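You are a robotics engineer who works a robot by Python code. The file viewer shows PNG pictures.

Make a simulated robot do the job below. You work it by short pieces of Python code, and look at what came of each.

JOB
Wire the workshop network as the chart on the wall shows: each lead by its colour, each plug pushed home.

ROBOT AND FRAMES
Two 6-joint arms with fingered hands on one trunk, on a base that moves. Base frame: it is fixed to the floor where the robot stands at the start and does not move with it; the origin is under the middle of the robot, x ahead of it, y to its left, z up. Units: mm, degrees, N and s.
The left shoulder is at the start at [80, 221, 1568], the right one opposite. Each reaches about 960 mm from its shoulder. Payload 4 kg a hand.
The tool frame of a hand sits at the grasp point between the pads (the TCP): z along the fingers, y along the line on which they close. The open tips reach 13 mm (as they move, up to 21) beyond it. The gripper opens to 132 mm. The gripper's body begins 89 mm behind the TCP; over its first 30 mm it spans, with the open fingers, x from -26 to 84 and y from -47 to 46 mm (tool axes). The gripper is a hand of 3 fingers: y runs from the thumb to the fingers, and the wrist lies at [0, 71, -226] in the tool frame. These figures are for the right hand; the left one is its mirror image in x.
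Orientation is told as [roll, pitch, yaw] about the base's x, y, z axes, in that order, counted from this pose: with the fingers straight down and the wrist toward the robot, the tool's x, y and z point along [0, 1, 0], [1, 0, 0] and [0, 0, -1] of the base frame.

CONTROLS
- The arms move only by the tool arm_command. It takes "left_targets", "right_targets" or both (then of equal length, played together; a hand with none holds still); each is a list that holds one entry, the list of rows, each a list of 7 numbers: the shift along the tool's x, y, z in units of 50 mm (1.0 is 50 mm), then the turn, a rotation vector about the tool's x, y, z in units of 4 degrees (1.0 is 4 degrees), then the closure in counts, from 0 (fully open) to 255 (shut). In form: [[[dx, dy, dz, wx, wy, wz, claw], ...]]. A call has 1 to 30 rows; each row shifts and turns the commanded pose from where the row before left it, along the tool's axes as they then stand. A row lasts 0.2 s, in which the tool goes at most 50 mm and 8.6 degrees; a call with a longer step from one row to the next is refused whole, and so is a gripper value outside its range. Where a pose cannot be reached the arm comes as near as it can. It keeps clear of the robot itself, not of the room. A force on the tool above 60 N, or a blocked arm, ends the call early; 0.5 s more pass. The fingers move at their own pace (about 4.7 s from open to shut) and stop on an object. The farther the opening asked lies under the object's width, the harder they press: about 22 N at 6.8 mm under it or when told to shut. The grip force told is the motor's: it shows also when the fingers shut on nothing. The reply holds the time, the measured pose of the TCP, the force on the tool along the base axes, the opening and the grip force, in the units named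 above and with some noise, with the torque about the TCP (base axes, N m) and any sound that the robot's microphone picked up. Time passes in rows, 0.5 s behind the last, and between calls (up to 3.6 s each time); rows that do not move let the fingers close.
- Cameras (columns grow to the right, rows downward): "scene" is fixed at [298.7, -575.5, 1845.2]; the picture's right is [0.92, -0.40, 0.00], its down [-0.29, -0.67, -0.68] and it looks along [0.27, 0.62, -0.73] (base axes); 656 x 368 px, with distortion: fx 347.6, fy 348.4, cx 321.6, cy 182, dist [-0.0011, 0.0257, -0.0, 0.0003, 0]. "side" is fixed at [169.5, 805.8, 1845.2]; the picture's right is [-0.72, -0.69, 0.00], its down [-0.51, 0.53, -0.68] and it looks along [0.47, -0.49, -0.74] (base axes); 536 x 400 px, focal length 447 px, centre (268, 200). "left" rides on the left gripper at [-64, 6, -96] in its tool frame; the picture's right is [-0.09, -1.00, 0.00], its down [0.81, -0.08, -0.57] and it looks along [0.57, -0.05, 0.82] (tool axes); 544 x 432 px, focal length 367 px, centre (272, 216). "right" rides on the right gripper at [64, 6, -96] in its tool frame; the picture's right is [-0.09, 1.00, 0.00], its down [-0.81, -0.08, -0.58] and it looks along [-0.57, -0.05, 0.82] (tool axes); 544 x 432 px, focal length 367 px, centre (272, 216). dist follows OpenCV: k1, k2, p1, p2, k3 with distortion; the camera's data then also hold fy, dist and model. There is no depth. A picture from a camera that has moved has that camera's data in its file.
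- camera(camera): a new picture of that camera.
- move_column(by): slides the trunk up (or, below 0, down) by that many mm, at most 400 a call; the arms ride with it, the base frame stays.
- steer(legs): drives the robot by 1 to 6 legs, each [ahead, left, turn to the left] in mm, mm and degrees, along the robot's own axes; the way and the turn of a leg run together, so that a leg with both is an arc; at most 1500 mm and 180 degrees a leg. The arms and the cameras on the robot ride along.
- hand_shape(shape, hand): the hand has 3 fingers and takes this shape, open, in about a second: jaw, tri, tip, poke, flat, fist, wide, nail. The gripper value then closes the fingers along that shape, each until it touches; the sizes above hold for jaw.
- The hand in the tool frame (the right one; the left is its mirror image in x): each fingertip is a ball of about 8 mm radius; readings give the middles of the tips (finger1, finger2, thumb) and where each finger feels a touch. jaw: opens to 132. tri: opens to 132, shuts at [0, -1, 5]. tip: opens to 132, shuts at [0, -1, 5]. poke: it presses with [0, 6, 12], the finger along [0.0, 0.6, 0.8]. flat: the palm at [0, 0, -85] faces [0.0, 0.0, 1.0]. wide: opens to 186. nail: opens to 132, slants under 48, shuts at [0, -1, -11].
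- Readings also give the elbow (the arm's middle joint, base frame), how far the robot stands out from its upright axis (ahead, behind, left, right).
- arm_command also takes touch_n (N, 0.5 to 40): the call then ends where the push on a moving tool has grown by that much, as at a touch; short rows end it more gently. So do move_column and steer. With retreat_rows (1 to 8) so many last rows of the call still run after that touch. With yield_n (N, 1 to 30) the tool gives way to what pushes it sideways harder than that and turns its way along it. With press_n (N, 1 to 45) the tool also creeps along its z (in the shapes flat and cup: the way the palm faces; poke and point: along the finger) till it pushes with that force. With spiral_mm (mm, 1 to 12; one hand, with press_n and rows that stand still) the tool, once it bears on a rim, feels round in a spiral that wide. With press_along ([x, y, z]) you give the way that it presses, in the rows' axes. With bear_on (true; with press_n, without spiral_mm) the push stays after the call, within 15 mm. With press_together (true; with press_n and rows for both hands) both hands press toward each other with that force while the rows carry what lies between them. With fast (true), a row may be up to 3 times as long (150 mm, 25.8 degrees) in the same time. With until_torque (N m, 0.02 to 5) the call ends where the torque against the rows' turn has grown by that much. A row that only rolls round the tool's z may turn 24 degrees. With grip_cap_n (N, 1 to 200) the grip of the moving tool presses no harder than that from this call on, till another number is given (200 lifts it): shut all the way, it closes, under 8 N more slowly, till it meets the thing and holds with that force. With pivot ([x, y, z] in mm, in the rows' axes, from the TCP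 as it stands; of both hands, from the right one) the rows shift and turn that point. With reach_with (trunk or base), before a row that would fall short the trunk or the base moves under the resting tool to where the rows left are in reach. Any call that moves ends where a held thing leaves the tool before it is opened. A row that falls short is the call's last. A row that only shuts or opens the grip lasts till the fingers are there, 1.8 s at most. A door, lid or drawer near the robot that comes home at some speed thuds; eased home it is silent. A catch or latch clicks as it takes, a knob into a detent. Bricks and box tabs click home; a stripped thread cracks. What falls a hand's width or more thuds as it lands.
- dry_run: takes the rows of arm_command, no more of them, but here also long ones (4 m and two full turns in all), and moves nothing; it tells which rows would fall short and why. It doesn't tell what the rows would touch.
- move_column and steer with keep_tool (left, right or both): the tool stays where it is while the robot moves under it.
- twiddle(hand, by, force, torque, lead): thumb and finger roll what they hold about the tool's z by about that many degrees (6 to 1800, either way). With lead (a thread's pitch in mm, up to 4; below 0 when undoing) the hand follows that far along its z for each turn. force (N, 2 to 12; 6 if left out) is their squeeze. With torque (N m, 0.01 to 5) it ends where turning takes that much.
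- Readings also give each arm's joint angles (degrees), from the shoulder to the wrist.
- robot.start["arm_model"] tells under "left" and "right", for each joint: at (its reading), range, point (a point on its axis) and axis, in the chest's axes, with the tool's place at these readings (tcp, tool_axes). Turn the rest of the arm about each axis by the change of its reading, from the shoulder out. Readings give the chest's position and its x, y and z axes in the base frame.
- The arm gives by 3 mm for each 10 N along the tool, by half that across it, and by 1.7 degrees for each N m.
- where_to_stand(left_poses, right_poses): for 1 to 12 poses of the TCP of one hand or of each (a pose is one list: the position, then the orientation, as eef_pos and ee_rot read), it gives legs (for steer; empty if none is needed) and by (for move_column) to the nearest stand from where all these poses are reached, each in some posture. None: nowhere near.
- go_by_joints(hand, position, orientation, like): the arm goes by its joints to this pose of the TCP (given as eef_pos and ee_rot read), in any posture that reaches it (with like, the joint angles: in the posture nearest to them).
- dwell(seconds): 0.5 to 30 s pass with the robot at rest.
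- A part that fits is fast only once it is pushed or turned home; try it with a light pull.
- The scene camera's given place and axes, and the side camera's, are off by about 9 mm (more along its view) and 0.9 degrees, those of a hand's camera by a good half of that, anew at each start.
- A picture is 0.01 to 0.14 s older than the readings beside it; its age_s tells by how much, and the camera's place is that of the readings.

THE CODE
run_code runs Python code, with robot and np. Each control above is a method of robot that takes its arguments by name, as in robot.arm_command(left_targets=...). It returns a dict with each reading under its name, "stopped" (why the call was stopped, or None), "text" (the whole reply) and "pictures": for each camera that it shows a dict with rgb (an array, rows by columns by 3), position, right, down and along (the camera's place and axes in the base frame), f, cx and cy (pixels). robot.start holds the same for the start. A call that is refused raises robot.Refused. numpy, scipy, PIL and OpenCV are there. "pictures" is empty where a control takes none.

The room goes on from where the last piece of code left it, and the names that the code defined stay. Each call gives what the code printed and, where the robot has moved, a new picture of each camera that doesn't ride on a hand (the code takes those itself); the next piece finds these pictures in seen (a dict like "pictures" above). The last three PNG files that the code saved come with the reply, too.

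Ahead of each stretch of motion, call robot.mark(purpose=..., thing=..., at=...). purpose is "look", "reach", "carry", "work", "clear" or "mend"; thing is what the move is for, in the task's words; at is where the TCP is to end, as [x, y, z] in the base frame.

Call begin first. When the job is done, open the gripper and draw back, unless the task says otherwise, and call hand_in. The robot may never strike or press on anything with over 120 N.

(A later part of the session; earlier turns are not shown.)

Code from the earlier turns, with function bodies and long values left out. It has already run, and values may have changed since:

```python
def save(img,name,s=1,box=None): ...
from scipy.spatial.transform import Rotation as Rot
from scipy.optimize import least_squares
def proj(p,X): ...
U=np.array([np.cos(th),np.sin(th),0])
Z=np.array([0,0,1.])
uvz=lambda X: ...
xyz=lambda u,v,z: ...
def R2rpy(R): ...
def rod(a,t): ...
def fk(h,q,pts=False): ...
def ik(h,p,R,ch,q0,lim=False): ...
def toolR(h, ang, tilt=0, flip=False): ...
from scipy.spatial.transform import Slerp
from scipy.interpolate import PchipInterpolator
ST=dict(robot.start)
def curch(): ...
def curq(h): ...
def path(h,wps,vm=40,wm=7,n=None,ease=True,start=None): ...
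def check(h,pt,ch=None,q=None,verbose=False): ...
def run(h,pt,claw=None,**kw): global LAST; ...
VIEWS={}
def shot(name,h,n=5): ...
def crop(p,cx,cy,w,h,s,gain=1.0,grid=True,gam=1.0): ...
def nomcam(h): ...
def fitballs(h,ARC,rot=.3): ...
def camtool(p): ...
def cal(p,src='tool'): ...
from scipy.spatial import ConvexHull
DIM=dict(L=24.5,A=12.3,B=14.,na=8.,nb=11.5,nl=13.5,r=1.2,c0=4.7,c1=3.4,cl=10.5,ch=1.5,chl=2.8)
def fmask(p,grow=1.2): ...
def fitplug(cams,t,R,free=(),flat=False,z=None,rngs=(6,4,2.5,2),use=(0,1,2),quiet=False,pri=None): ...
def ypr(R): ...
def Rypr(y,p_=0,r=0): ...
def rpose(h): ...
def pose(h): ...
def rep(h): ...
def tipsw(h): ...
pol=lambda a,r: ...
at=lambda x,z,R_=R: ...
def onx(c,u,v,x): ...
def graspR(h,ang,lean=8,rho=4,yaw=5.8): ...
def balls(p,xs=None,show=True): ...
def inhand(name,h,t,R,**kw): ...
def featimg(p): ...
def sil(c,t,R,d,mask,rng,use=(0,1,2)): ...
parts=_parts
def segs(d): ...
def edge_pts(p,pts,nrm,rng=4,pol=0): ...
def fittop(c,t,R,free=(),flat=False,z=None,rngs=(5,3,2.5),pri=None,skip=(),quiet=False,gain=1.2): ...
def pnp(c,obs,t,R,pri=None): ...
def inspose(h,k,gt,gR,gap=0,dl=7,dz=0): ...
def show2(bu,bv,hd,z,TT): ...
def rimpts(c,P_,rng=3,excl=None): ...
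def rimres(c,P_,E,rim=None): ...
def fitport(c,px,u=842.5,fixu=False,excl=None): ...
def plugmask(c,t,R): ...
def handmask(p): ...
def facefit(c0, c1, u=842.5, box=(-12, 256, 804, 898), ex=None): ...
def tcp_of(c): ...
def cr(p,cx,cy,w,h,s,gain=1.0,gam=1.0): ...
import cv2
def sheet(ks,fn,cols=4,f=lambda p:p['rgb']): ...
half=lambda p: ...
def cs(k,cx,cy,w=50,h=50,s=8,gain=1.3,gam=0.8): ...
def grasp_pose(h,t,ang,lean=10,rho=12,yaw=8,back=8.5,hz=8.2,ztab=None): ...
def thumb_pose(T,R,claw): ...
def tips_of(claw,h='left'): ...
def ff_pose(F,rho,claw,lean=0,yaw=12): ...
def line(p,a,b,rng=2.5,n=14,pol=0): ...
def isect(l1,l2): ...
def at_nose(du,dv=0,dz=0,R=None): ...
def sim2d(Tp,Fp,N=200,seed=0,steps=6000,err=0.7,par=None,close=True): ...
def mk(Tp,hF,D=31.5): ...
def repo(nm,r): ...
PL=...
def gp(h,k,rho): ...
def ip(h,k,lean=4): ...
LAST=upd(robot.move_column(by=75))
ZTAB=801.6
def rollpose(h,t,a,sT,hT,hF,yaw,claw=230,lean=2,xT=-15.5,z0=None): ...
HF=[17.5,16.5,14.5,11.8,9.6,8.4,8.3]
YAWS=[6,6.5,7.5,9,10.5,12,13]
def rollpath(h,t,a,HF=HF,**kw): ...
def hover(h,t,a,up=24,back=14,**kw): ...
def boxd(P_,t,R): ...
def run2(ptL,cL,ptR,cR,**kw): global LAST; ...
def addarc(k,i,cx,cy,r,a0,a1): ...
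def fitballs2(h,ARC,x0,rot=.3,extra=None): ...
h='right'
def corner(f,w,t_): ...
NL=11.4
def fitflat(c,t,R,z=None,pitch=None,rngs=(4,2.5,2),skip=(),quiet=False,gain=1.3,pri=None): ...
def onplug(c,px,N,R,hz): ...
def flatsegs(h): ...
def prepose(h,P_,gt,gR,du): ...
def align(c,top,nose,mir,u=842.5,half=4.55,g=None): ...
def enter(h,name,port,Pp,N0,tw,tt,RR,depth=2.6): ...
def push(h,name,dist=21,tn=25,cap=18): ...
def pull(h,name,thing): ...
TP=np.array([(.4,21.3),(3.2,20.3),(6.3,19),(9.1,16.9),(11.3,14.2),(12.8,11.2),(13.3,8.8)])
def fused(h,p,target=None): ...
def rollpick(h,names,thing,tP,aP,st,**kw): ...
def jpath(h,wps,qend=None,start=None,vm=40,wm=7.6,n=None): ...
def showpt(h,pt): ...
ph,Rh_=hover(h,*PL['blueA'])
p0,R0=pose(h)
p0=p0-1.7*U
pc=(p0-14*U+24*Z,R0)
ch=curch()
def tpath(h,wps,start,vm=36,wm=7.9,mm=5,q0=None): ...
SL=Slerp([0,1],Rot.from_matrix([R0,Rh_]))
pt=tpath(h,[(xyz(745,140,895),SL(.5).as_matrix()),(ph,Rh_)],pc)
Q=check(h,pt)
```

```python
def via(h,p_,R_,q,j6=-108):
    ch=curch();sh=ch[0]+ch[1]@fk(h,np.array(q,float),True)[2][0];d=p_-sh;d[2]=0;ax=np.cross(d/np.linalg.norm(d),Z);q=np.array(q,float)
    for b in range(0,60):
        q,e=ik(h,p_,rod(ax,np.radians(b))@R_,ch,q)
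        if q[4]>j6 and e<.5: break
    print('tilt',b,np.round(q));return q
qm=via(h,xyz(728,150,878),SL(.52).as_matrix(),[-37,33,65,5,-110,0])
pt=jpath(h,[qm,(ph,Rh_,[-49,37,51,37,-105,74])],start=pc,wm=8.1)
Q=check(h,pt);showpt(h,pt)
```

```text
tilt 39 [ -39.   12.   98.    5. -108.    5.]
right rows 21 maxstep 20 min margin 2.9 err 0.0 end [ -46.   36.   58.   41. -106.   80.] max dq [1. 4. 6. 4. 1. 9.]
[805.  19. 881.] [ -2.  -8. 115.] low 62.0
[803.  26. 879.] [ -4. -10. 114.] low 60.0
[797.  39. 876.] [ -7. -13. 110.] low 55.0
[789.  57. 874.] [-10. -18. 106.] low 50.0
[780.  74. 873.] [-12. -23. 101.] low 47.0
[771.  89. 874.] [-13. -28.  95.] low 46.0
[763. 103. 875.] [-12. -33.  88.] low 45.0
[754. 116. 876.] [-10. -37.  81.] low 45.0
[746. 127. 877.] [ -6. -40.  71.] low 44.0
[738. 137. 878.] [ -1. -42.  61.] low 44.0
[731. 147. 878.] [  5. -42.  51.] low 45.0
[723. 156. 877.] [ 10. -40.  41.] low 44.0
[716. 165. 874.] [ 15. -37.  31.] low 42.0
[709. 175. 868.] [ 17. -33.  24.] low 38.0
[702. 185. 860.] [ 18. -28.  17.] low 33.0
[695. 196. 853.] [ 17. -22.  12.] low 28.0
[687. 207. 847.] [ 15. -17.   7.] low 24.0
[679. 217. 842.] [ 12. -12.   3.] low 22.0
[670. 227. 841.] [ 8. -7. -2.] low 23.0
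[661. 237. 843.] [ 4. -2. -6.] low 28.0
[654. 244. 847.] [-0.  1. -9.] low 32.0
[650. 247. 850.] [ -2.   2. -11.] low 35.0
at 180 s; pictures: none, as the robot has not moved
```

```python
def release(h,name,thing,claw=190):
    p0,R0=pose(h);p0=p0-.45*(np.array(ST[h+'_contact_force'])@U)*U
    robot.mark(purpose='clear',thing=thing,at=(p0-14*U+24*Z).tolist())
    run(h,[(p0,R0),(p0+1*U,R0),(p0-1*U+2*Z,R0),(p0-5*U+10*Z,R0),(p0-14*U+24*Z,R0)],claw)
    p=shot(name,h,6);save(p['rgb'],'b.png',1.5)
def zfix(pt,zs):
    f=PchipInterpolator(*zip(*zs));x=np.linspace(0,1,len(pt));return [(np.r_[p_[:2],f(a)],R_) for (p_,R_),a in zip(pt,x)]
release(h,'r20','red plug in POE')
st=pose(h)
pt=jpath(h,[qm,(ph,Rh_,[-49,37,51,37,-105,74])],start=st,wm=8.1)
pt=zfix(pt,[(0,pt[0][0][2]),(.2,876),(.5,877),(.8,858),(1,pt[-1][0][2])])
check(h,pt)
robot.mark(purpose='reach',thing='blue plug',at=ph.tolist())
run(h,pt,190);print(uvz(ph),ST['chest position'])
p=shot('r21',h,8);c,st=fused(h,p,ph);COL='blue'
t,a=PL['blueA'];fitplug([c],t,Rypr(a,0,90),flat=True,rngs=(9,7,5,3,2))
tP,R1,d=fitplug([c],t,Rypr(a,0,90),flat=True,z=809.4,rngs=(9,7,5,3,2));aP=ypr(R1)[0];save(fitplug.im,'a.png')
```

```text
t 181.2 stopped None | uvz [805.298  18.899 881.379] read [805.258  18.902 880.   ] rpy [ -1.96   -8.434 115.005] F(uvz) [-0.123 -0.069 -0.5  ] w 34.4 g 0.1 tips [[12.0, 25.2, 5.0], [-11.6, 24.6, 5.1], [0.6, -25.4, 4.5]] q [ -28.8   27.3   79.2  -32.9 -112.4  -80.9]
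right rows 21 maxstep 20 min margin 2.9 err 0.0 end [ -46.   36.   57.   41. -106.   80.] max dq [1. 4. 7. 4. 1. 9.]
t 185.8 stopped None | uvz [649.363 246.281 848.618] read [648.91  247.228 849.2  ] rpy [ -1.698   2.078 -10.483] F(uvz) [0.671 0.539 0.3  ] w 34.0 g 0.0 tips [[12.0, 25.2, 5.0], [-11.6, 24.6, 5.1], [0.6, -25.4, 4.5]] q [ -46.1   35.4   58.8   41.1 -106.1   80.5]
[650.448 246.889 850.335] [220.1, 75.9, 1369.3]
plug uvz [622.833 225.488 806.658] ypr [-106.251   -0.001   89.998] {} med res 0.24 px n 197 sd [0.104 0.282 0.402 0.02  0.02  0.091]
plug uvz [623.988 227.121 809.388] ypr [-106.765   -0.004   89.987] {} med res 0.30 px n 224 sd [0.03  0.058 0.023 0.02  0.027 0.072]
at 186 s; pictures: scene, side, b.png, a.png
```

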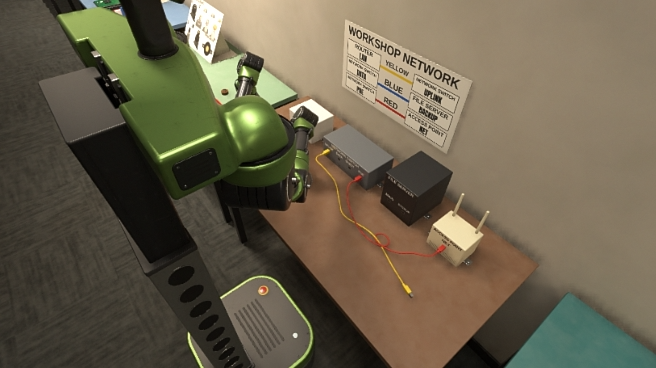

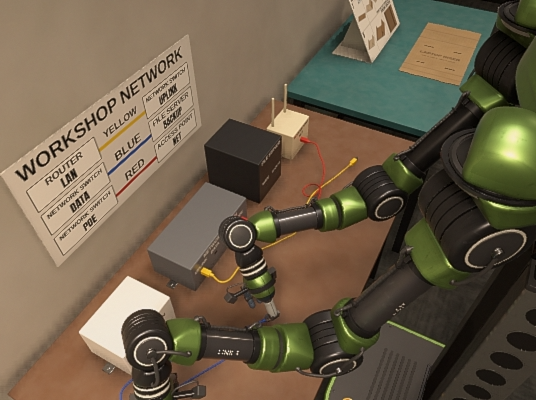

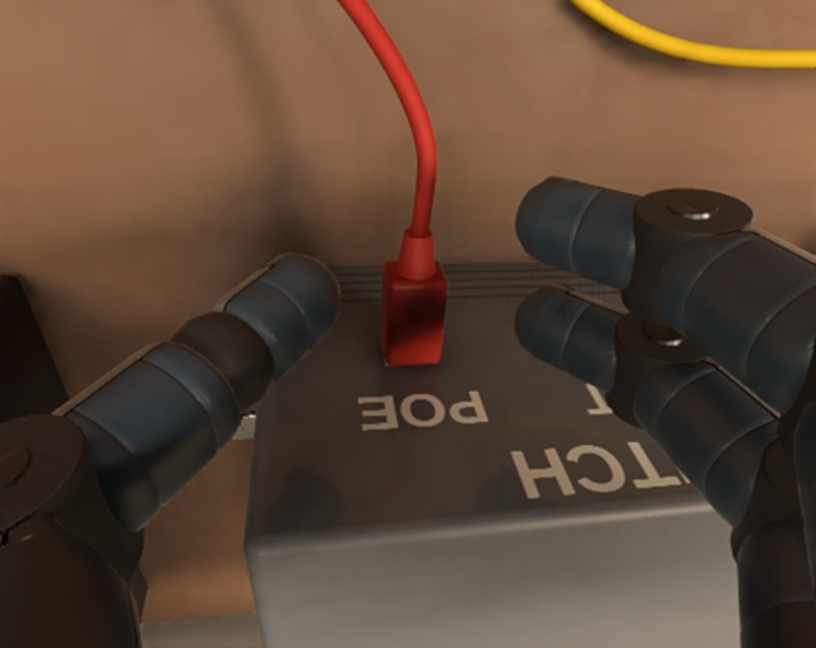

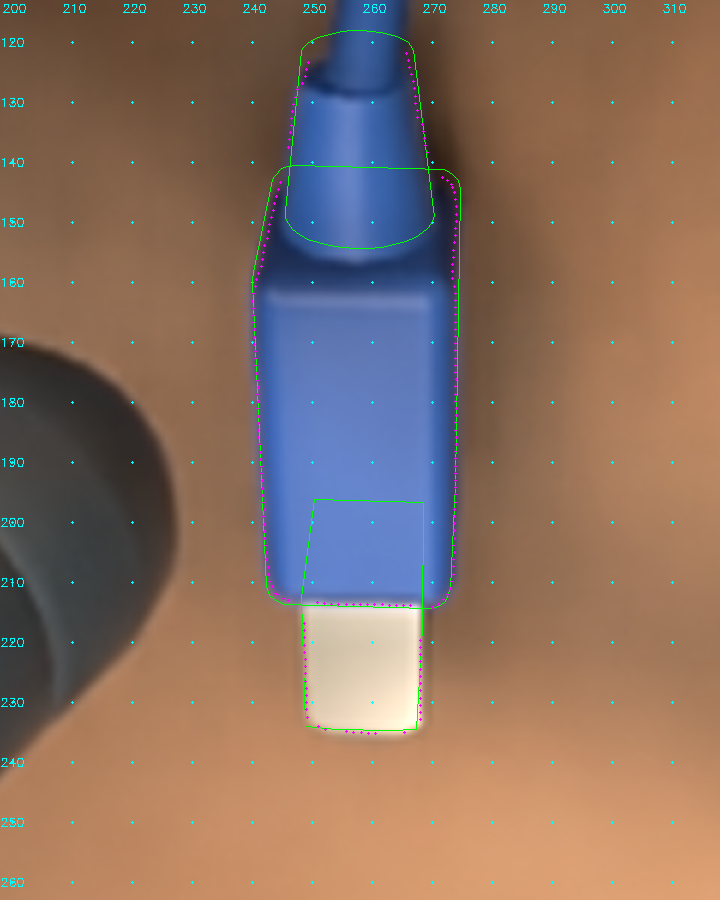

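```python
RP_=rollpick(h,('r22','r23'),'blue plug',tP,aP,st)
```

```text
right rows 12 maxstep 7 min margin 9.0 err 0.0 end [ -49.   34.   56.   36. -105.   74.] max dq [2. 1. 3. 4. 1. 2.]
t 187.6 stopped None | uvz [640.697 237.29  829.953] read [640.539 238.882 828.9  ] rpy [ -1.62    2.235 -10.553] F(uvz) [-0.623  1.11   5.   ] w 12.1 g 0.1 tips [[12.5, 13.7, 5.0], [-12.6, 14.0, 4.9], [-0.5, -13.9, 5.0]] q [ -46.1   33.    59.4   40.9 -104.7   79.1]
    right_touch [None, None, [-1.4, -14.4, 14.4]]
plug uvz [622.792 229.224 809.396] ypr [-105.066   -0.002   90.013] {} med res 0.26 px n 125 sd [0.045 0.125 0.022 0.021 0.025 0.096]
thumb s -1.43 along -15.2 height 24.3 Fz 5.0 [-1.4, -14.4, 14.4]
t 190.0 stopped None | uvz [628.432 247.095 816.433] read [629.717 248.053 816.6  ] rpy [-2.067 -1.719 -3.739] F(uvz) [ 0.508 -0.039  1.2  ] w 12.5 g 0.1 tips [[12.1, 14.5, 5.0], [-11.6, 15.5, 5.1], [0.5, -14.3, 3.6]] q [ -49.4   33.8   56.8   35.9 -104.9   74.6]
    right_touch [[12.2, 7.9, 5.8], [-10.6, 9.2, 8.7], [-0.5, -9.3, 4.3]]
[ 9.538 10.324 10.5  ]
at 190 s; pictures: scene, side, a.png
```

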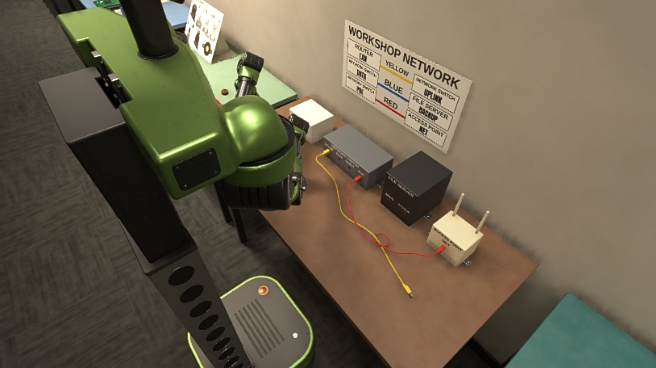

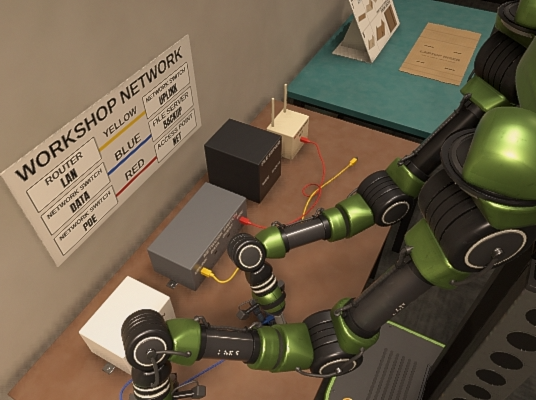

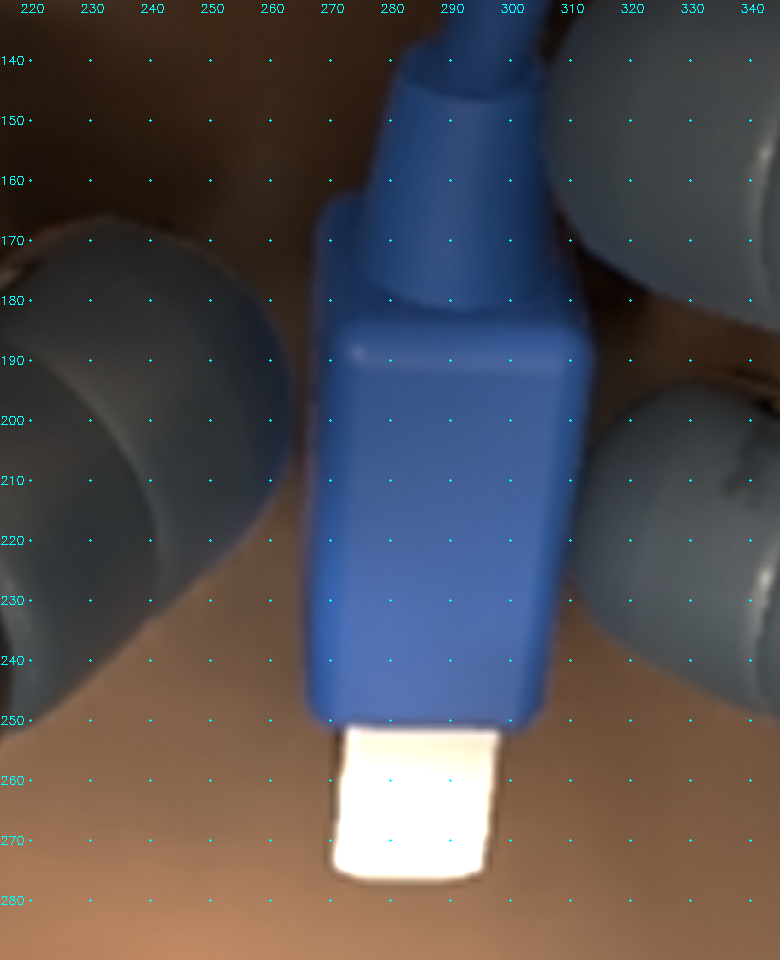

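```python
save(np.hstack([crop(VIEWS[k],265,195,80,140,6,1.4) for k in('r3','r13','r22')]),'a.png')
def sim2n(Tp,Fp,N=240,seed=0,steps=6000,err=0.9,mts=(.3,1.0),kts=(.5,6),ka=(.3,.6)):
    rs=np.random.RandomState(seed)
    mt=rs.uniform(*mts,N);mf=rs.uniform(.6,1.1,N);kt=rs.uniform(*kts,N);e=rs.randn(N,2)*err;kp=rs.uniform(1.5,3,N);mn=rs.uniform(.05,.3,N);ca=rs.uniform(*ka,N)
    a,b=6.1,7.6
    X=np.tile([-a,b],(N,1)).astype(float);th=np.zeros(N)
    ft=np.zeros((3,N));fc=np.zeros((4,N));cor=np.array([[a,-b],[-a,-b],[a,b],[-a,b]])
    ts=np.linspace(0,1,len(Tp));hist=[];fmax=np.zeros(N);dX=np.zeros((N,2));dth=np.zeros(N);prev=None;sq=np.zeros(N);arm=np.zeros((N,2))
    for k in range(steps+1500):
        u=min(k/steps,1);B=[np.array([np.interp(u,ts,P_[:,0]),np.interp(u,ts,P_[:,1])]) for P_ in(Tp,Fp)]
        rho=np.arctan2(B[0][1]-B[1][1]-1,B[0][0]-B[1][0])+.05;B.append(B[0]+9.2*np.array([np.sin(rho),-np.cos(rho)]));B=[x+e+arm for x in B]
        if k>steps:
            sq+=np.where(fn_[0]<8,.004,0);B=[x+np.c_[sq,0*sq]*g_ for x,g_ in zip(B,(-1,1,-1))]
        if prev is None: prev=B
        c_,s_=np.cos(th),np.sin(th);ex=np.c_[c_,-s_];ey=np.c_[s_,c_]
        Fo=np.c_[-.008*(X[:,0]+a),np.full(N,-.1)];To=-kt*th;fn_=[];Fa=np.c_[0*th,10*np.maximum(1-B[2][:,1],0)+10*np.maximum(8.5-B[1][:,1],0)]
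        for i,(rad,kk,mu) in enumerate([(8,kp,mf),(8,kp,mf),(1,10,mn)]):
            d=B[i]-X;l=np.c_[(d*ex).sum(1),(d*ey).sum(1)];q=np.clip(l,[-a+.5,-b+.5],[a-.5,b-.5]);r=q[:,:1]*ex+q[:,1:]*ey
            v=d-r;dist=np.linalg.norm(v,axis=1)+1e-9;nn=v/dist[:,None];tn=np.c_[nn[:,1],-nn[:,0]];r=r+.5*nn
            fn=kk*np.maximum(rad+.5-dist,0);rel=(B[i]-prev[i])-(dX+dth[:,None]*np.c_[r[:,1],-r[:,0]])
            ft[i]=np.clip(ft[i]+4*(rel*tn).sum(1),-mu*fn,mu*fn);f=-fn[:,None]*nn+ft[i][:,None]*tn
            Fo+=f;Fa-=f;To+=r[:,1]*f[:,0]-r[:,0]*f[:,1];fn_.append(fn)
        if k<=steps: fmax=np.maximum(fmax,Fa[:,1])
        arm+=.02*(Fa*np.c_[np.full(N,.4),ca]-arm)
        for i in range(4):
            r=cor[i,0]*ex+cor[i,1]*ey;fn=8*np.maximum(-(X[:,1]+r[:,1]),0);rel=-(dX[:,0]+dth*r[:,1])
            fc[i]=np.clip(fc[i]+6*rel,-mt*fn,mt*fn);Fo+=np.c_[fc[i],fn];To+=r[:,1]*fc[i]-r[:,0]*fn
        dX=.8*dX+Fo*.02;dth=.8*dth+To*.02/90;X=X+dX;th=th+dth;prev=B
        if k%(steps//10)==0: hist.append(np.degrees(th).copy())
    return dict(th=np.degrees(th),out=(B[0][:,1]+B[1][:,1])/2-X[:,1],hist=np.array(hist),mt=mt,mf=mf,kt=kt,e=e,fmax=fmax)
def trial(nm,T,dF,D=30.5,**kw):
    T=np.array(T,float);T=np.r_[[T[0]+[0,6]],T];r=sim2n(*mk(T,T[:,1]-np.r_[dF[0],dF]+.8,D),**kw);ok=(r['th']>68)&(r['th']<105)
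    print(nm,'ok %.2f'%ok.mean(),'th',np.percentile(r['th'][ok],[10,50,90]).round(0) if ok.any() else '','fmax',np.percentile(r['fmax'],[50,95]).round(1),'fail: mt %.2f mf %.2f kt %.1f e'%tuple(r[k][~ok].mean() for k in('mt','mf','kt')),r['e'][~ok].mean(0).round(1),'peak',np.percentile(r['hist'].max(0)[~ok],[20,50,80]).round(0) if (~ok).any() else '');return r
dF0=[2.5,3.3,3.9,4.6,4.4,2.8,0.5]
trial('as planned',TP,dF0)
trial('as run',TP+np.c_[-1.8+1.5*np.array([0,.3,.6,.9,1,1,1]),[0,.6,1,1,1,1,1]],dF0,err=.4)
dF1=[7,7.5,7.5,7,5.2,2.8,.5]
trial('rho12',TP,dF1)
T2=[(2,21),(4.4,20.2),(7,18.8),(9.3,16.7),(11.2,14.1),(12.5,11.2),(13,8.8)]
trial('s2',T2,dF0);trial('s2 rho12',T2,dF1)
T3=[(2,20.5),(4.2,19.6),(6.4,18.2),(8.4,16.2),(10,13.8),(11,11.2),(11.4,8.8)]
trial('steep',T3,dF0);trial('steep rho12',T3,dF1);
```

```text
as planned ok 0.96 th [85. 90. 93.] fmax [5.  7.5] fail: mt 0.75 mf 0.78 kt 3.5 e [0.  1.6] peak [ 0. 34. 68.]
as run ok 0.94 th [81. 89. 90.] fmax [7.1 8.7] fail: mt 0.55 mf 0.89 kt 3.6 e [0.  0.1] peak [52. 65. 67.]
rho12 ok 0.96 th [86. 90. 94.] fmax [5.2 6.9] fail: mt 0.72 mf 0.80 kt 3.8 e [0.1 1.6] peak [ 0.  0. 68.]
s2 ok 0.95 th [80. 86. 91.] fmax [4.8 6.7] fail: mt 0.62 mf 0.74 kt 3.5 e [0.6 1. ] peak [ 0.  2. 38.]
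s2 rho12 ok 0.95 th [80. 86. 91.] fmax [4.8 6.8] fail: mt 0.62 mf 0.74 kt 3.5 e [0.6 1. ] peak [ 0.  0. 38.]
steep ok 0.95 th [78. 84. 90.] fmax [5.7 7.5] fail: mt 0.78 mf 0.79 kt 3.3 e [0.3 0.6] peak [ 2. 57. 59.]
steep rho12 ok 0.95 th [78. 84. 90.] fmax [5.7 7.7] fail: mt 0.78 mf 0.79 kt 3.3 e [0.3 0.6] peak [ 2. 57. 59.]
at 190 s; pictures: a.png
```

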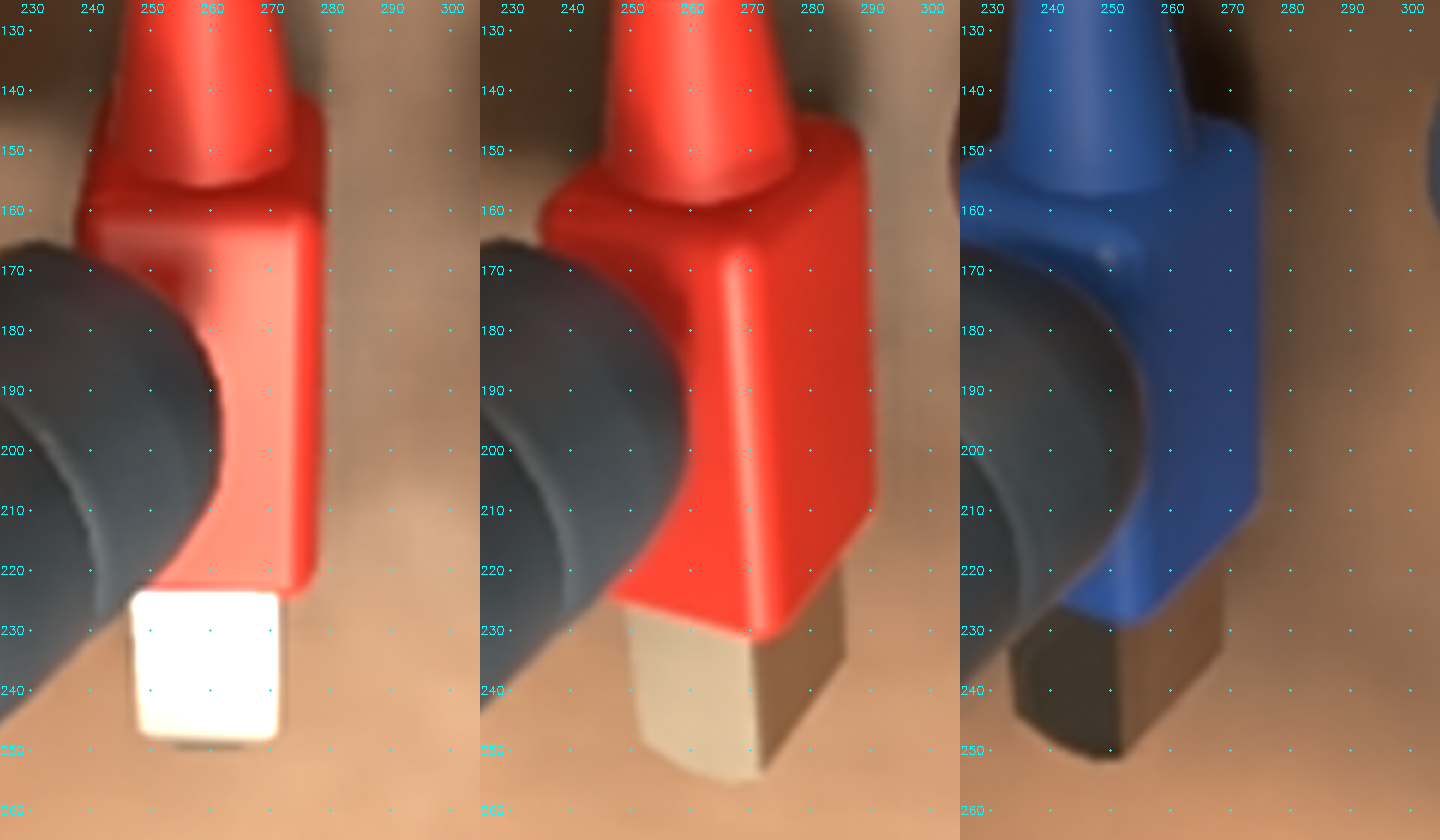

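```python
def corner(f,w,t_): return [(-.45 if f else -25.4),w*7.3,t_*5.8]
OB={'r13':([corner(0,1,1),corner(0,1,-1),corner(0,-1,-1),corner(1,1,-1),corner(1,-1,-1),[NL,5.9,-3.95],[NL,-5.9,-3.95],[NL,5.9,3.95]],[[235.5,161],[269.5,166.5],[288,144.5],[273,231.5],[291,209.5],[272,254],[286,234],[251.5,249]],[[0,-11.1,11]],PL['redB']),
'r22':([corner(0,1,-1),corner(0,-1,-1),corner(1,1,-1),corner(1,-1,-1),[NL,5.9,-3.95],[NL,-5.9,-3.95],[NL,5.9,3.95]],[[252,166],[274,146],[254,229],[275,206.5],[252.5,250.5],[268.5,233],[233.5,243.5]],[[-1.4,-14.4,14.4]],PL['blueA']),
'r23':([corner(0,1,1),corner(0,1,-1),corner(0,-1,1),corner(1,1,-1),corner(1,1,1),[NL,5.9,-3.95],[NL,5.9,3.95]],[[270.5,184.5],[313,185],[268.5,163],[304.5,251.5],[266.5,251],[295.3,275],[270.5,274.5]],[[12.2,7.9,5.8],[-10.6,9.2,8.7],[-.5,-9.3,4.3]],PL['blueA'])}
ims=[]
for k,(X,px,tc_,(t,a)) in OB.items():
    p=VIEWS[k];c=cal(p);tt,RR=p['tool'];print(k)
    t1,R1=pnp(c,list(zip(X,px)),t,Rypr(a,0,115 if k!='r23' else 90))
    print(' touch',(tt+np.array(tc_)@RR.T-t1)@R1,'\n tips',(tt+p['tips']@RR.T-t1)@R1,'\n balls',(tt+balls(p)@RR.T-t1)@R1)
    print(' corner heights',(t1+np.array([[x,y*7.75,z*6.25] for x in(0,-26) for y in(-1,1) for z in(-1,1)])@R1.T)[:,2]-ZTAB)
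    im=crop(c,270,200,110,170,5,1.4);x0,y0,s=crop.o
    for X in parts(DIM):
        q=proj(c,t1+X@R1.T);cv2.polylines(im,[((q[ConvexHull(q).vertices]-[x0,y0])*s).astype(np.int32)],True,(0,255,0),1)
    ims.append(im)
save(np.hstack(ims),'a.png')
```

```text
r13
pnp [621.199 109.961 809.025] [121.368  -0.283 113.305] res [-0.529 -0.808 -0.295 -0.004  0.616  0.942  0.473  0.626 -0.622 -1.187  0.1    0.181 -0.815  0.543  1.092 -0.292]
 touch [[-18.071   7.5     0.969]] 
 tips [[-30.775   1.962 -22.589]
 [ -6.766   2.518 -24.931]
 [-18.064  15.582   1.672]] 
 balls [[-31.111   2.635 -23.232]
 [ -7.241   1.782 -24.498]
 [-18.015  15.351   2.609]]
 corner heights [ 2.78  -2.165 17.016 12.07   2.652 -2.293 16.887 11.942]
r22
pnp [619.091 227.888 809.807] [-106.277    0.609  116.627] res [-0.356 -0.349  0.636 -0.093 -0.015  0.436 -0.791  0.654  0.007  0.057 -0.364 -0.782  0.879  0.096]
 touch [[-16.783   5.777  -0.785]] 
 tips [[-33.796   0.598 -28.261]
 [ -8.878   0.296 -31.277]
 [-18.136  13.779  -5.639]] 
 balls [[-33.071   1.141 -28.114]
 [ -9.306  -0.31  -30.537]
 [-18.552  16.322  -5.067]]
 corner heights [ 4.08  -1.522 17.935 12.333  4.356 -1.246 18.212 12.61 ]
r23
pnp [618.574 227.337 807.413] [-102.111   -2.193   88.857] res [ 0.888  0.198 -1.325  0.16   0.259 -1.509 -1.161  0.011  1.326  0.589 -1.031 -0.045  1.076  0.614]
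 touch [[-35.016   4.253  -5.226]
 [-12.663   1.446  -9.963]
 [-19.956   4.814  10.014]] 
 tips [[-35.863   5.415 -11.718]
 [-12.557   5.387 -16.136]
 [-20.219   5.238  15.137]] 
 balls [[-35.473   5.639 -11.121]
 [-11.877   5.272 -14.941]
 [-19.787   6.308  14.643]]
 corner heights [-2.055 -1.806 13.431 13.68  -3.05  -2.801 12.436 12.685]
at 190 s; pictures: a.png
```

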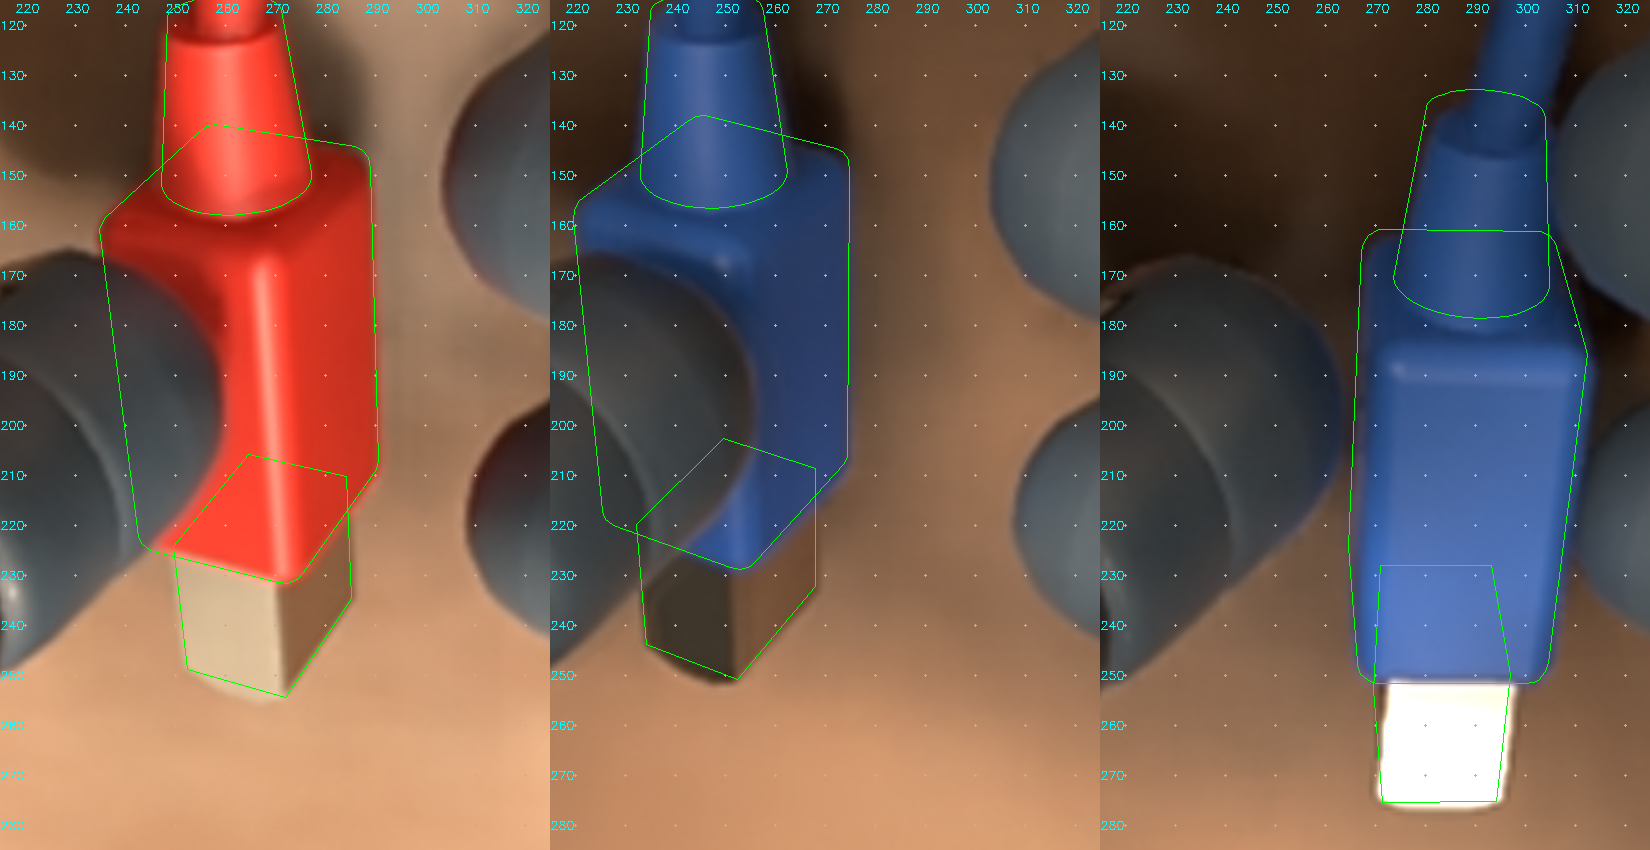

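```python
def sim3(Tp,Fp,shape,N=200,seed=0,steps=6000,err=0.7,mts=(.15,.5),kts=(.5,5),ka=(.3,.6)):
    rs=np.random.RandomState(seed)
    mt=rs.uniform(*mts,N);mf=rs.uniform(.7,1.1,N);kt=rs.uniform(*kts,N);e=rs.randn(N,2)*err;kp=rs.uniform(2,5,N);mn=rs.uniform(.1,.6,N);ca=rs.uniform(*ka,N);dg=rs.randn(N)*err*.4
    a,b,rc=shape
    X=np.tile([-6.25,b],(N,1)).astype(float);th=np.zeros(N)
    ft=np.zeros((3,N));cor=np.array([[1,-1],[-1,-1],[1,1],[-1,1]])*[a-rc,b-rc]
    if rc==a==b: cor=cor[:1]
    fc=np.zeros((4,N));ts=np.linspace(0,1,len(Tp));hist=[];fmax=np.zeros(N);dX=np.zeros((N,2));dth=np.zeros(N);prev=None;sq=dg.copy();arm=np.zeros((N,2))
    for k in range(steps+1500):
        u=min(k/steps,1);B=[np.array([np.interp(u,ts,P_[:,0]),np.interp(u,ts,P_[:,1])]) for P_ in(Tp,Fp)]
        rho=np.arctan2(B[0][1]-B[1][1]-1,B[0][0]-B[1][0])+.05;B.append(B[0]+9.2*np.array([np.sin(rho),-np.cos(rho)]));B=[x+e+arm for x in B]
        if k>steps: sq+=np.where(fn_[0]<8,.004,0)
        B=[x+np.c_[sq,0*sq]*g_ for x,g_ in zip(B,(-1,1,-1))]
        if prev is None: prev=B
        c_,s_=np.cos(th),np.sin(th);ex=np.c_[c_,-s_];ey=np.c_[s_,c_]
        Fo=np.c_[-.008*(X[:,0]+6.25),np.full(N,-.1)];To=-kt*th;fn_=[];Fa=np.c_[0*th,10*np.maximum(1-B[2][:,1],0)+10*np.maximum(8.5-B[1][:,1],0)]
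        for i,(rad,kk,mu) in enumerate([(8,kp,mf),(8,kp,mf),(1,6,mn)]):
            d=B[i]-X;l=np.c_[(d*ex).sum(1),(d*ey).sum(1)];q=np.clip(l,[-a+rc,-b+rc],[a-rc,b-rc]);r=q[:,:1]*ex+q[:,1:]*ey
            v=d-r;dist=np.linalg.norm(v,axis=1)+1e-9;nn=v/dist[:,None];tn=np.c_[nn[:,1],-nn[:,0]];r=r+rc*nn
            fn=kk*np.maximum(rad+rc-dist,0);rel=(B[i]-prev[i])-(dX+dth[:,None]*np.c_[r[:,1],-r[:,0]])
            ft[i]=np.clip(ft[i]+5*(rel*tn).sum(1),-mu*fn,mu*fn);f=-fn[:,None]*nn+ft[i][:,None]*tn
            Fo+=f;Fa-=f;To+=r[:,1]*f[:,0]-r[:,0]*f[:,1];fn_.append(fn)
        if k<=steps: fmax=np.maximum(fmax,Fa[:,1])
        arm+=.02*(Fa*np.c_[np.full(N,.4),ca]-arm)
        for i in range(len(cor)):
            r=cor[i,0]*ex+cor[i,1]*ey-[0,rc];fn=8*np.maximum(-(X[:,1]+r[:,1]),0);rel=-(dX[:,0]+dth*r[:,1])
            fc[i]=np.clip(fc[i]+6*rel,-mt*fn,mt*fn);Fo+=np.c_[fc[i],fn];To+=r[:,1]*fc[i]-r[:,0]*fn
        dX=.85*dX+Fo*.02;dth=.85*dth+To*.02/70;X=X+dX;th=th+dth;prev=B
        if k%(steps//(len(Tp)-1))==0: hist.append(np.degrees(th).copy())
    return dict(th=np.degrees(th),out=(B[0][:,1]+B[1][:,1])/2-X[:,1],hist=np.array(hist),mt=mt,mf=mf,kt=kt,e=e,fmax=fmax)
SH={'box':(6.1,7.6,.5),'cyl':(7.5,7.5,7.5)}
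def trial(nm,T,dF,D=30.5,**kw):
    T=np.array(T,float);T=np.r_[[T[0]+[0,6]],T]
    for k,sh in SH.items():
        r=sim3(*mk(T,T[:,1]-np.r_[dF[0],dF]+.8,D),sh,**kw);ok=(r['th']>62)&(r['th']<115)
        print('%-12s'%nm,k,'ok %.2f'%ok.mean(),'th',np.percentile(r['th'],[10,50,90]).round(0),'out',np.percentile(r['out'],[50,90]).round(1),'fmax',np.percentile(r['fmax'],[50,95]).round(1),'med hist',np.median(r['hist'],1).round(0)[1:])
trial('as planned',TP,dF0)
trial('as run',TP+np.c_[1.5*np.array([0,.3,.6,.9,1,1,1]),[0,.6,1,1,1,1,1]],dF0,err=.4)
T4=[(-.5,20.5),(1.5,19.3),(3.3,17.8),(4.9,15.9),(6.2,13.6),(7,11.2),(7.3,8.8)]
dF2=[9,9.5,9,7.4,5.2,2.8,.5]
for D in(30.5,29,27.5): trial('T3 D%.1f'%D,T3,dF1,D);trial('T4 D%.1f'%D,T4,dF2,D);trial('TP D%.1f'%D,TP-[1,.6],dF2,D)
```

```text
as planned   box ok 0.65 th [ 0. 85. 91.] out [3.7 4.6] fmax [4.5 8. ] med hist [ 1. 12. 25. 43. 60. 73. 85. 85.]
as planned   cyl ok 0.09 th [-6.  7. 58.] out [2.5 2.9] fmax [3.3 5.7] med hist [ 0. 12. 25. 38.  9.  1.  7.  7.]
as run       box ok 0.56 th [ 1. 72. 89.] out [4.1 5. ] fmax [3.2 6. ] med hist [ 1. 13. 27. 43. 52. 58. 72. 72.]
as run       cyl ok 0.01 th [-22.  -5.   1.] out [2.8 3.1] fmax [1.1 2.6] med hist [  0.   1.   0.  -0. -14. -11.  -5.  -5.]
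T3 D30.5     box ok 1.00 th [79. 87. 92.] out [3.7 4.4] fmax [4.8 7.1] med hist [ 1. 10. 22. 49. 60. 76. 87. 87.]
T3 D30.5     cyl ok 0.10 th [-2. 10. 62.] out [2.5 3. ] fmax [3.2 5.7] med hist [ 0. 10. 20. 30.  5.  7. 10. 10.]
T4 D30.5     box ok 0.98 th [85. 90. 93.] out [4.1 5. ] fmax [ 9.  12.5] med hist [ 1.  8. 16. 25. 65. 83. 90. 90.]
T4 D30.5     cyl ok 0.25 th [ 4. 25. 85.] out [2.6 3.5] fmax [ 5.9 11.5] med hist [ 1. 10. 19. 28. 35. 40. 26. 25.]
TP D30.5     box ok 1.00 th [86. 91. 94.] out [3.8 4.5] fmax [5.9 7.9] med hist [ 1. 11. 24. 53. 74. 88. 91. 91.]
TP D30.5     cyl ok 0.23 th [ 4. 20. 82.] out [2.4 2.8] fmax [4.7 7.2] med hist [ 1. 13. 26. 40. 51. 23. 20. 20.]
T3 D29.0     box ok 0.94 th [63. 70. 86.] out [4.9 5.9] fmax [ 7.5 10.6] med hist [ 1. 10. 22. 43. 50. 59. 71. 70.]
T3 D29.0     cyl ok 0.45 th [12. 57. 85.] out [3.6 4.5] fmax [4.2 6.6] med hist [ 0. 10. 20. 31. 39. 49. 57. 57.]
T4 D29.0     box ok 0.98 th [72. 84. 90.] out [5.  6.3] fmax [ 9.  12.6] med hist [ 1.  8. 16. 25. 54. 68. 84. 84.]
T4 D29.0     cyl ok 0.80 th [ 46.  85. 103.] out [3.6 5. ] fmax [ 6.2 11.5] med hist [ 1. 10. 19. 28. 42. 75. 85. 85.]
TP D29.0     box ok 1.00 th [79. 89. 91.] out [4.7 6.3] fmax [6.9 9.7] med hist [ 1. 11. 24. 48. 62. 77. 89. 89.]
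TP D29.0     cyl ok 0.79 th [ 32.  85. 104.] out [3.3 4.2] fmax [5.3 7.9] med hist [ 1. 13. 26. 40. 59. 78. 85. 85.]
T3 D27.5     box ok 0.29 th [56. 60. 66.] out [5.8 6.4] fmax [ 9.8 13.3] med hist [ 1. 10. 22. 38. 45. 53. 61. 60.]
T3 D27.5     cyl ok 0.56 th [21. 65. 75.] out [5.  5.9] fmax [6.3 8.9] med hist [ 0. 10. 20. 31. 42. 55. 65. 65.]
T4 D27.5     box ok 0.94 th [64. 68. 80.] out [6.1 6.9] fmax [10.  12.8] med hist [ 1.  8. 16. 25. 48. 59. 69. 68.]
T4 D27.5     cyl ok 0.91 th [68. 84. 93.] out [5.1 6.3] fmax [ 7.4 11.5] med hist [ 1. 10. 19. 28. 56. 74. 84. 84.]
TP D27.5     box ok 1.00 th [67. 73. 89.] out [6.2 7. ] fmax [ 9.8 13.5] med hist [ 1. 11. 24. 42. 54. 64. 73. 73.]
TP D27.5     cyl ok 0.94 th [75. 88. 96.] out [4.8 5.7] fmax [7.  9.8] med hist [ 1. 13. 26. 41. 65. 78. 88. 88.]
at 190 s; pictures: none, as the robot has not moved
```

```python
CR=235
TP=np.array([(-.6,20.9),(2.2,19.8),(5.3,18.4),(8.1,16.3),(10.3,13.6),(11.8,10.6),(12.3,8.0)])
HF[:]=list(TP[:,1]-[9,9.5,9,7.4,5.2,2.8,.5]);YAWS[:]=[6,6.5,7.5,8.5,9.5,10,10]
def rollpose(h,t,a,sT,hT,hF,yaw,lean=2,xT=-16.5,z0=None):
    z0=ZTAB if z0 is None else z0
    sg=1 if h=='left' else -1;n=Rypr(a)[:,0];s=sg*np.cross(Z,n)
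    tp=tips_of(CR,h);R0=toolR(h,a-sg*yaw,lean);ax=Rypr(a-sg*yaw)[:,0]
    rho=least_squares(lambda r:(rod(ax,sg*r[0])@R0@(tp[2]-tp[0]))[2]-(hT-hF),[0.]).x[0]
    R=rod(ax,sg*rho)@R0;T=t+xT*n+(6.25+sT)*s;T[2]=z0+hT
    return T-R@tp[2],R
trial('new',TP,list(TP[:,1]-HF),28.3)
p=VIEWS['r23'];c,st=fused(h,p)
tP,R1,d=fitplug([c],t1,Rypr(-102,0,90),z=809.4,flat=True,rngs=(5,3,2));aP=ypr(R1)[0]
RP_=rollpath(h,tP,aP);st=(st[0]-.5*Z,st[1])
pt=[st,rollpose(h,tP,aP,8.5,12,10,10),rollpose(h,tP,aP,7.5,18,12.5,9),rollpose(h,tP,aP,5,24.5,16,8),rollpose(h,tP,aP,1.5,28,19,7),rollpose(h,tP,aP,-.3,27,18,6),rollpose(h,tP,aP,-.6,24,15,6),RP_[0]]
cl=[218,218,222,CR,CR,CR,CR]
for (p_,R_),c_ in zip(pt,[230]+cl):
    W=p_+tips_of(c_,h)@R_.T;print(c_,boxd(W,tP,R1),np.round(W[:,2]-ZTAB,1))
check(h,pt+RP_[1:])
robot.mark(purpose='mend',thing='blue plug: thumb back onto it',at=RP_[0][0].tolist())
run(h,pt,cl)
p=shot('r24',h,8);c,(tt,RR)=fused(h,p);print(uvz(RP_[0][0]),uvz(tt))
save(crop(p,270,200,130,160,6,1.4),'a.png')
```

```text
new          box ok 1.00 th [73. 85. 90.] out [5.2 6.7] fmax [ 8.4 11.6] med hist [ 1. 11. 24. 45. 58. 69. 85. 85.]
new          cyl ok 0.88 th [ 47.  91. 102.] out [3.9 4.9] fmax [6.3 8.8] med hist [ 1. 12. 26. 41. 66. 81. 91. 91.]
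plug uvz [620.351 229.22  809.402] ypr [-102.15    -0.006   89.995] {} med res 0.46 px n 232 sd [0.024 0.054 0.022 0.021 0.021 0.074]
230 [1.255 0.891 1.991] [ 9.3 10.2  9.9]
218 [4.061 4.34  4.833] [ 9.9 10.7 12.1]
218 [4.388 4.803 4.187] [11.8 12.7 18.7]
222 [4.563 5.394 4.771] [15.1 15.9 25.4]
235 [4.801 6.018 4.489] [19.  19.8 28. ]
235 [6.095 7.354 3.399] [18.  18.8 27. ]
235 [6.155 7.318 0.399] [15.  15.8 24. ]
235 [ 6.155  7.316 -2.701] [11.9 12.7 20.9]
right rows 13 maxstep 6 min margin 7.1 err 0.0 end [ -50.   34.   55.   35. -105.   73.] max dq [3. 3. 7. 6. 1. 2.]
t 192.3 stopped None | uvz [636.193 240.157 824.161] read [637.178 240.969 823.4  ] rpy [-1.948 16.258 -6.239] F(uvz) [-0.659 -0.126  0.6  ] w 8.9 g 0.1 tips [[11.7, 12.7, 4.7], [-12.4, 13.2, 5.1], [-0.3, -14.1, 3.8]] q [ -42.3   40.8   40.5   50.4 -107.1   68.7]
    right_touch [None, None, [0.4, -9.4, 10.9]]
[636.787 241.097 822.38 ] [636.672 240.514 823.755]
at 193 s; pictures: scene, side, a.png
```

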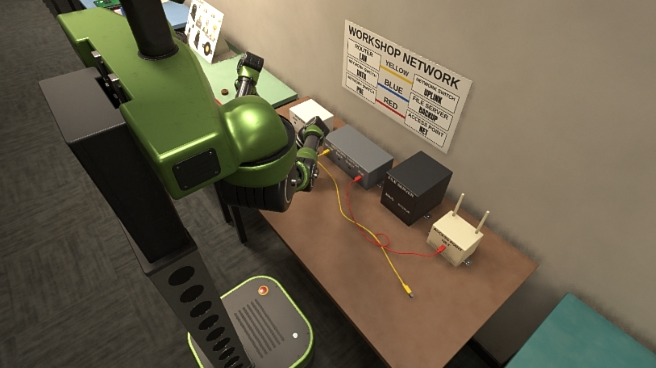

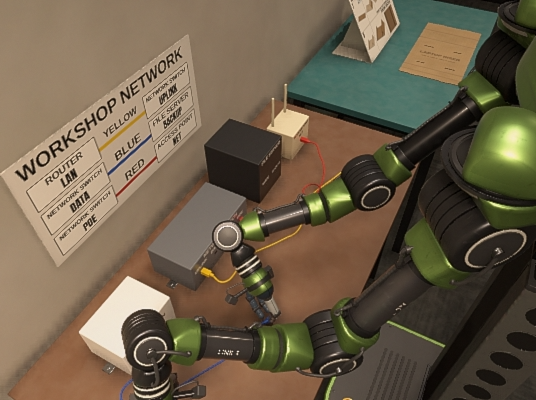

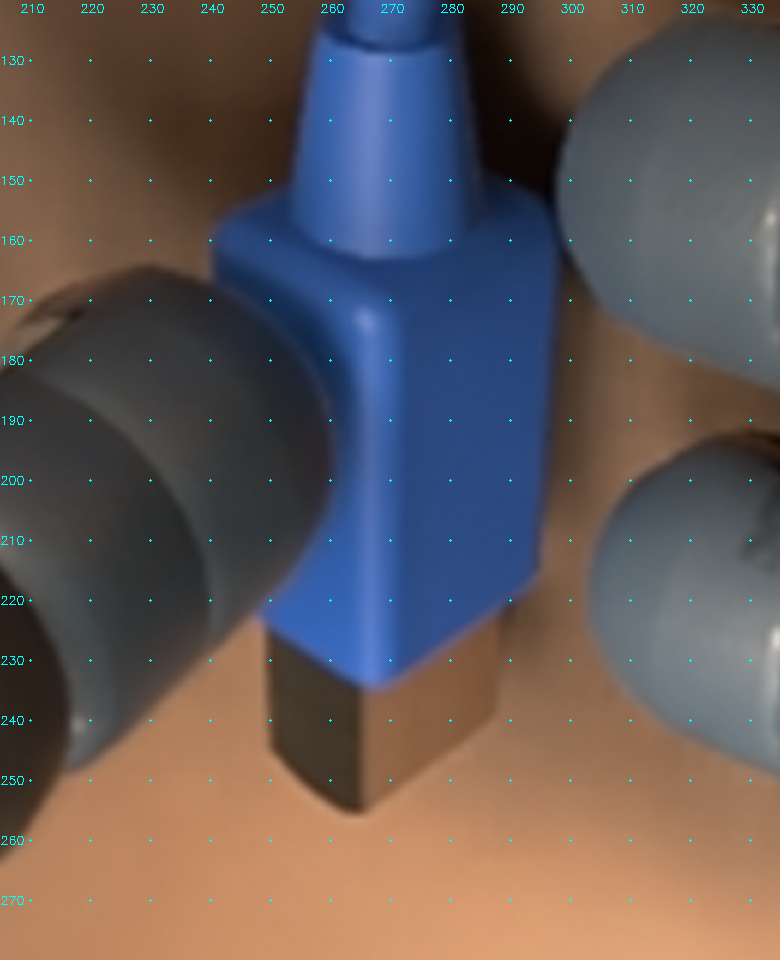

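```python
X=[corner(0,1,1),corner(0,1,-1),corner(0,-1,-1),corner(1,1,-1),corner(1,-1,-1),[NL,5.9,-3.95],[NL,-5.9,-3.95],[NL,5.9,3.95]]
px=[[241,158],[268.5,172],[298,155.5],[267,235],[295,215.5],[265.5,255],[287.5,239],[250,244.5]]
t1,R1=pnp(c,list(zip(X,px)),tP,Rypr(aP,0,110),pri=lambda t,R:[(t[2]-809.3)/.4])
n=Rypr(aP)[:,0];s_=-np.cross(Z,n)
W=tt+balls(p)@RR.T-t1;print('s',W@s_,'h',W[:,2],'x',W@n,'plug moved',(t1-tP)@s_)
OFF=lambda w:-1.2*w*Z
pt=[(p_+OFF(w),R_) for (p_,R_),w in zip(RP_,(0,.7,1,1,1,1,1))]
robot.mark(purpose='work',thing='blue plug: roll it level and grip it',at=pt[-1][0].tolist())
run(h,pt[:4],CR)
p=shot('r25',h,8);c,(tt,RR)=fused(h,p);print(uvz(pt[3][0]),uvz(tt))
save(crop(p,275,200,130,160,6,1.4),'a.png')
```

```text
pnp [618.383 226.819 809.117] [-103.203    0.078  116.785] res [-0.432  0.168 -0.581  0.334  1.408 -1.053  0.019  0.246 -0.202 -0.02   0.09   0.222 -0.617  0.147  0.182  0.247 -0.457]
s [-18.49  -21.153   6.277] h [ 6.344  6.085 11.142] x [-33.247  -9.475 -18.719] plug moved 0.6185718297647305
t 194.1 stopped None | uvz [628.724 245.533 819.291] read [630.358 245.899 818.5  ] rpy [-1.819 12.904 -3.421] F(uvz) [-1.17   0.641  3.5  ] w 9.7 g 0.0 tips [[11.7, 13.2, 4.8], [-12.4, 13.2, 5.1], [-0.2, -15.6, 4.2]] q [ -44.4   39.9   42.5   47.3 -107.    68.2]
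    right_touch [None, [-10.2, 6.2, 7.6], [-1.3, -9.1, 7.6]]
[629.296 245.771 817.481] [629.503 245.759 818.842]
at 194 s; pictures: scene, side, a.png
```

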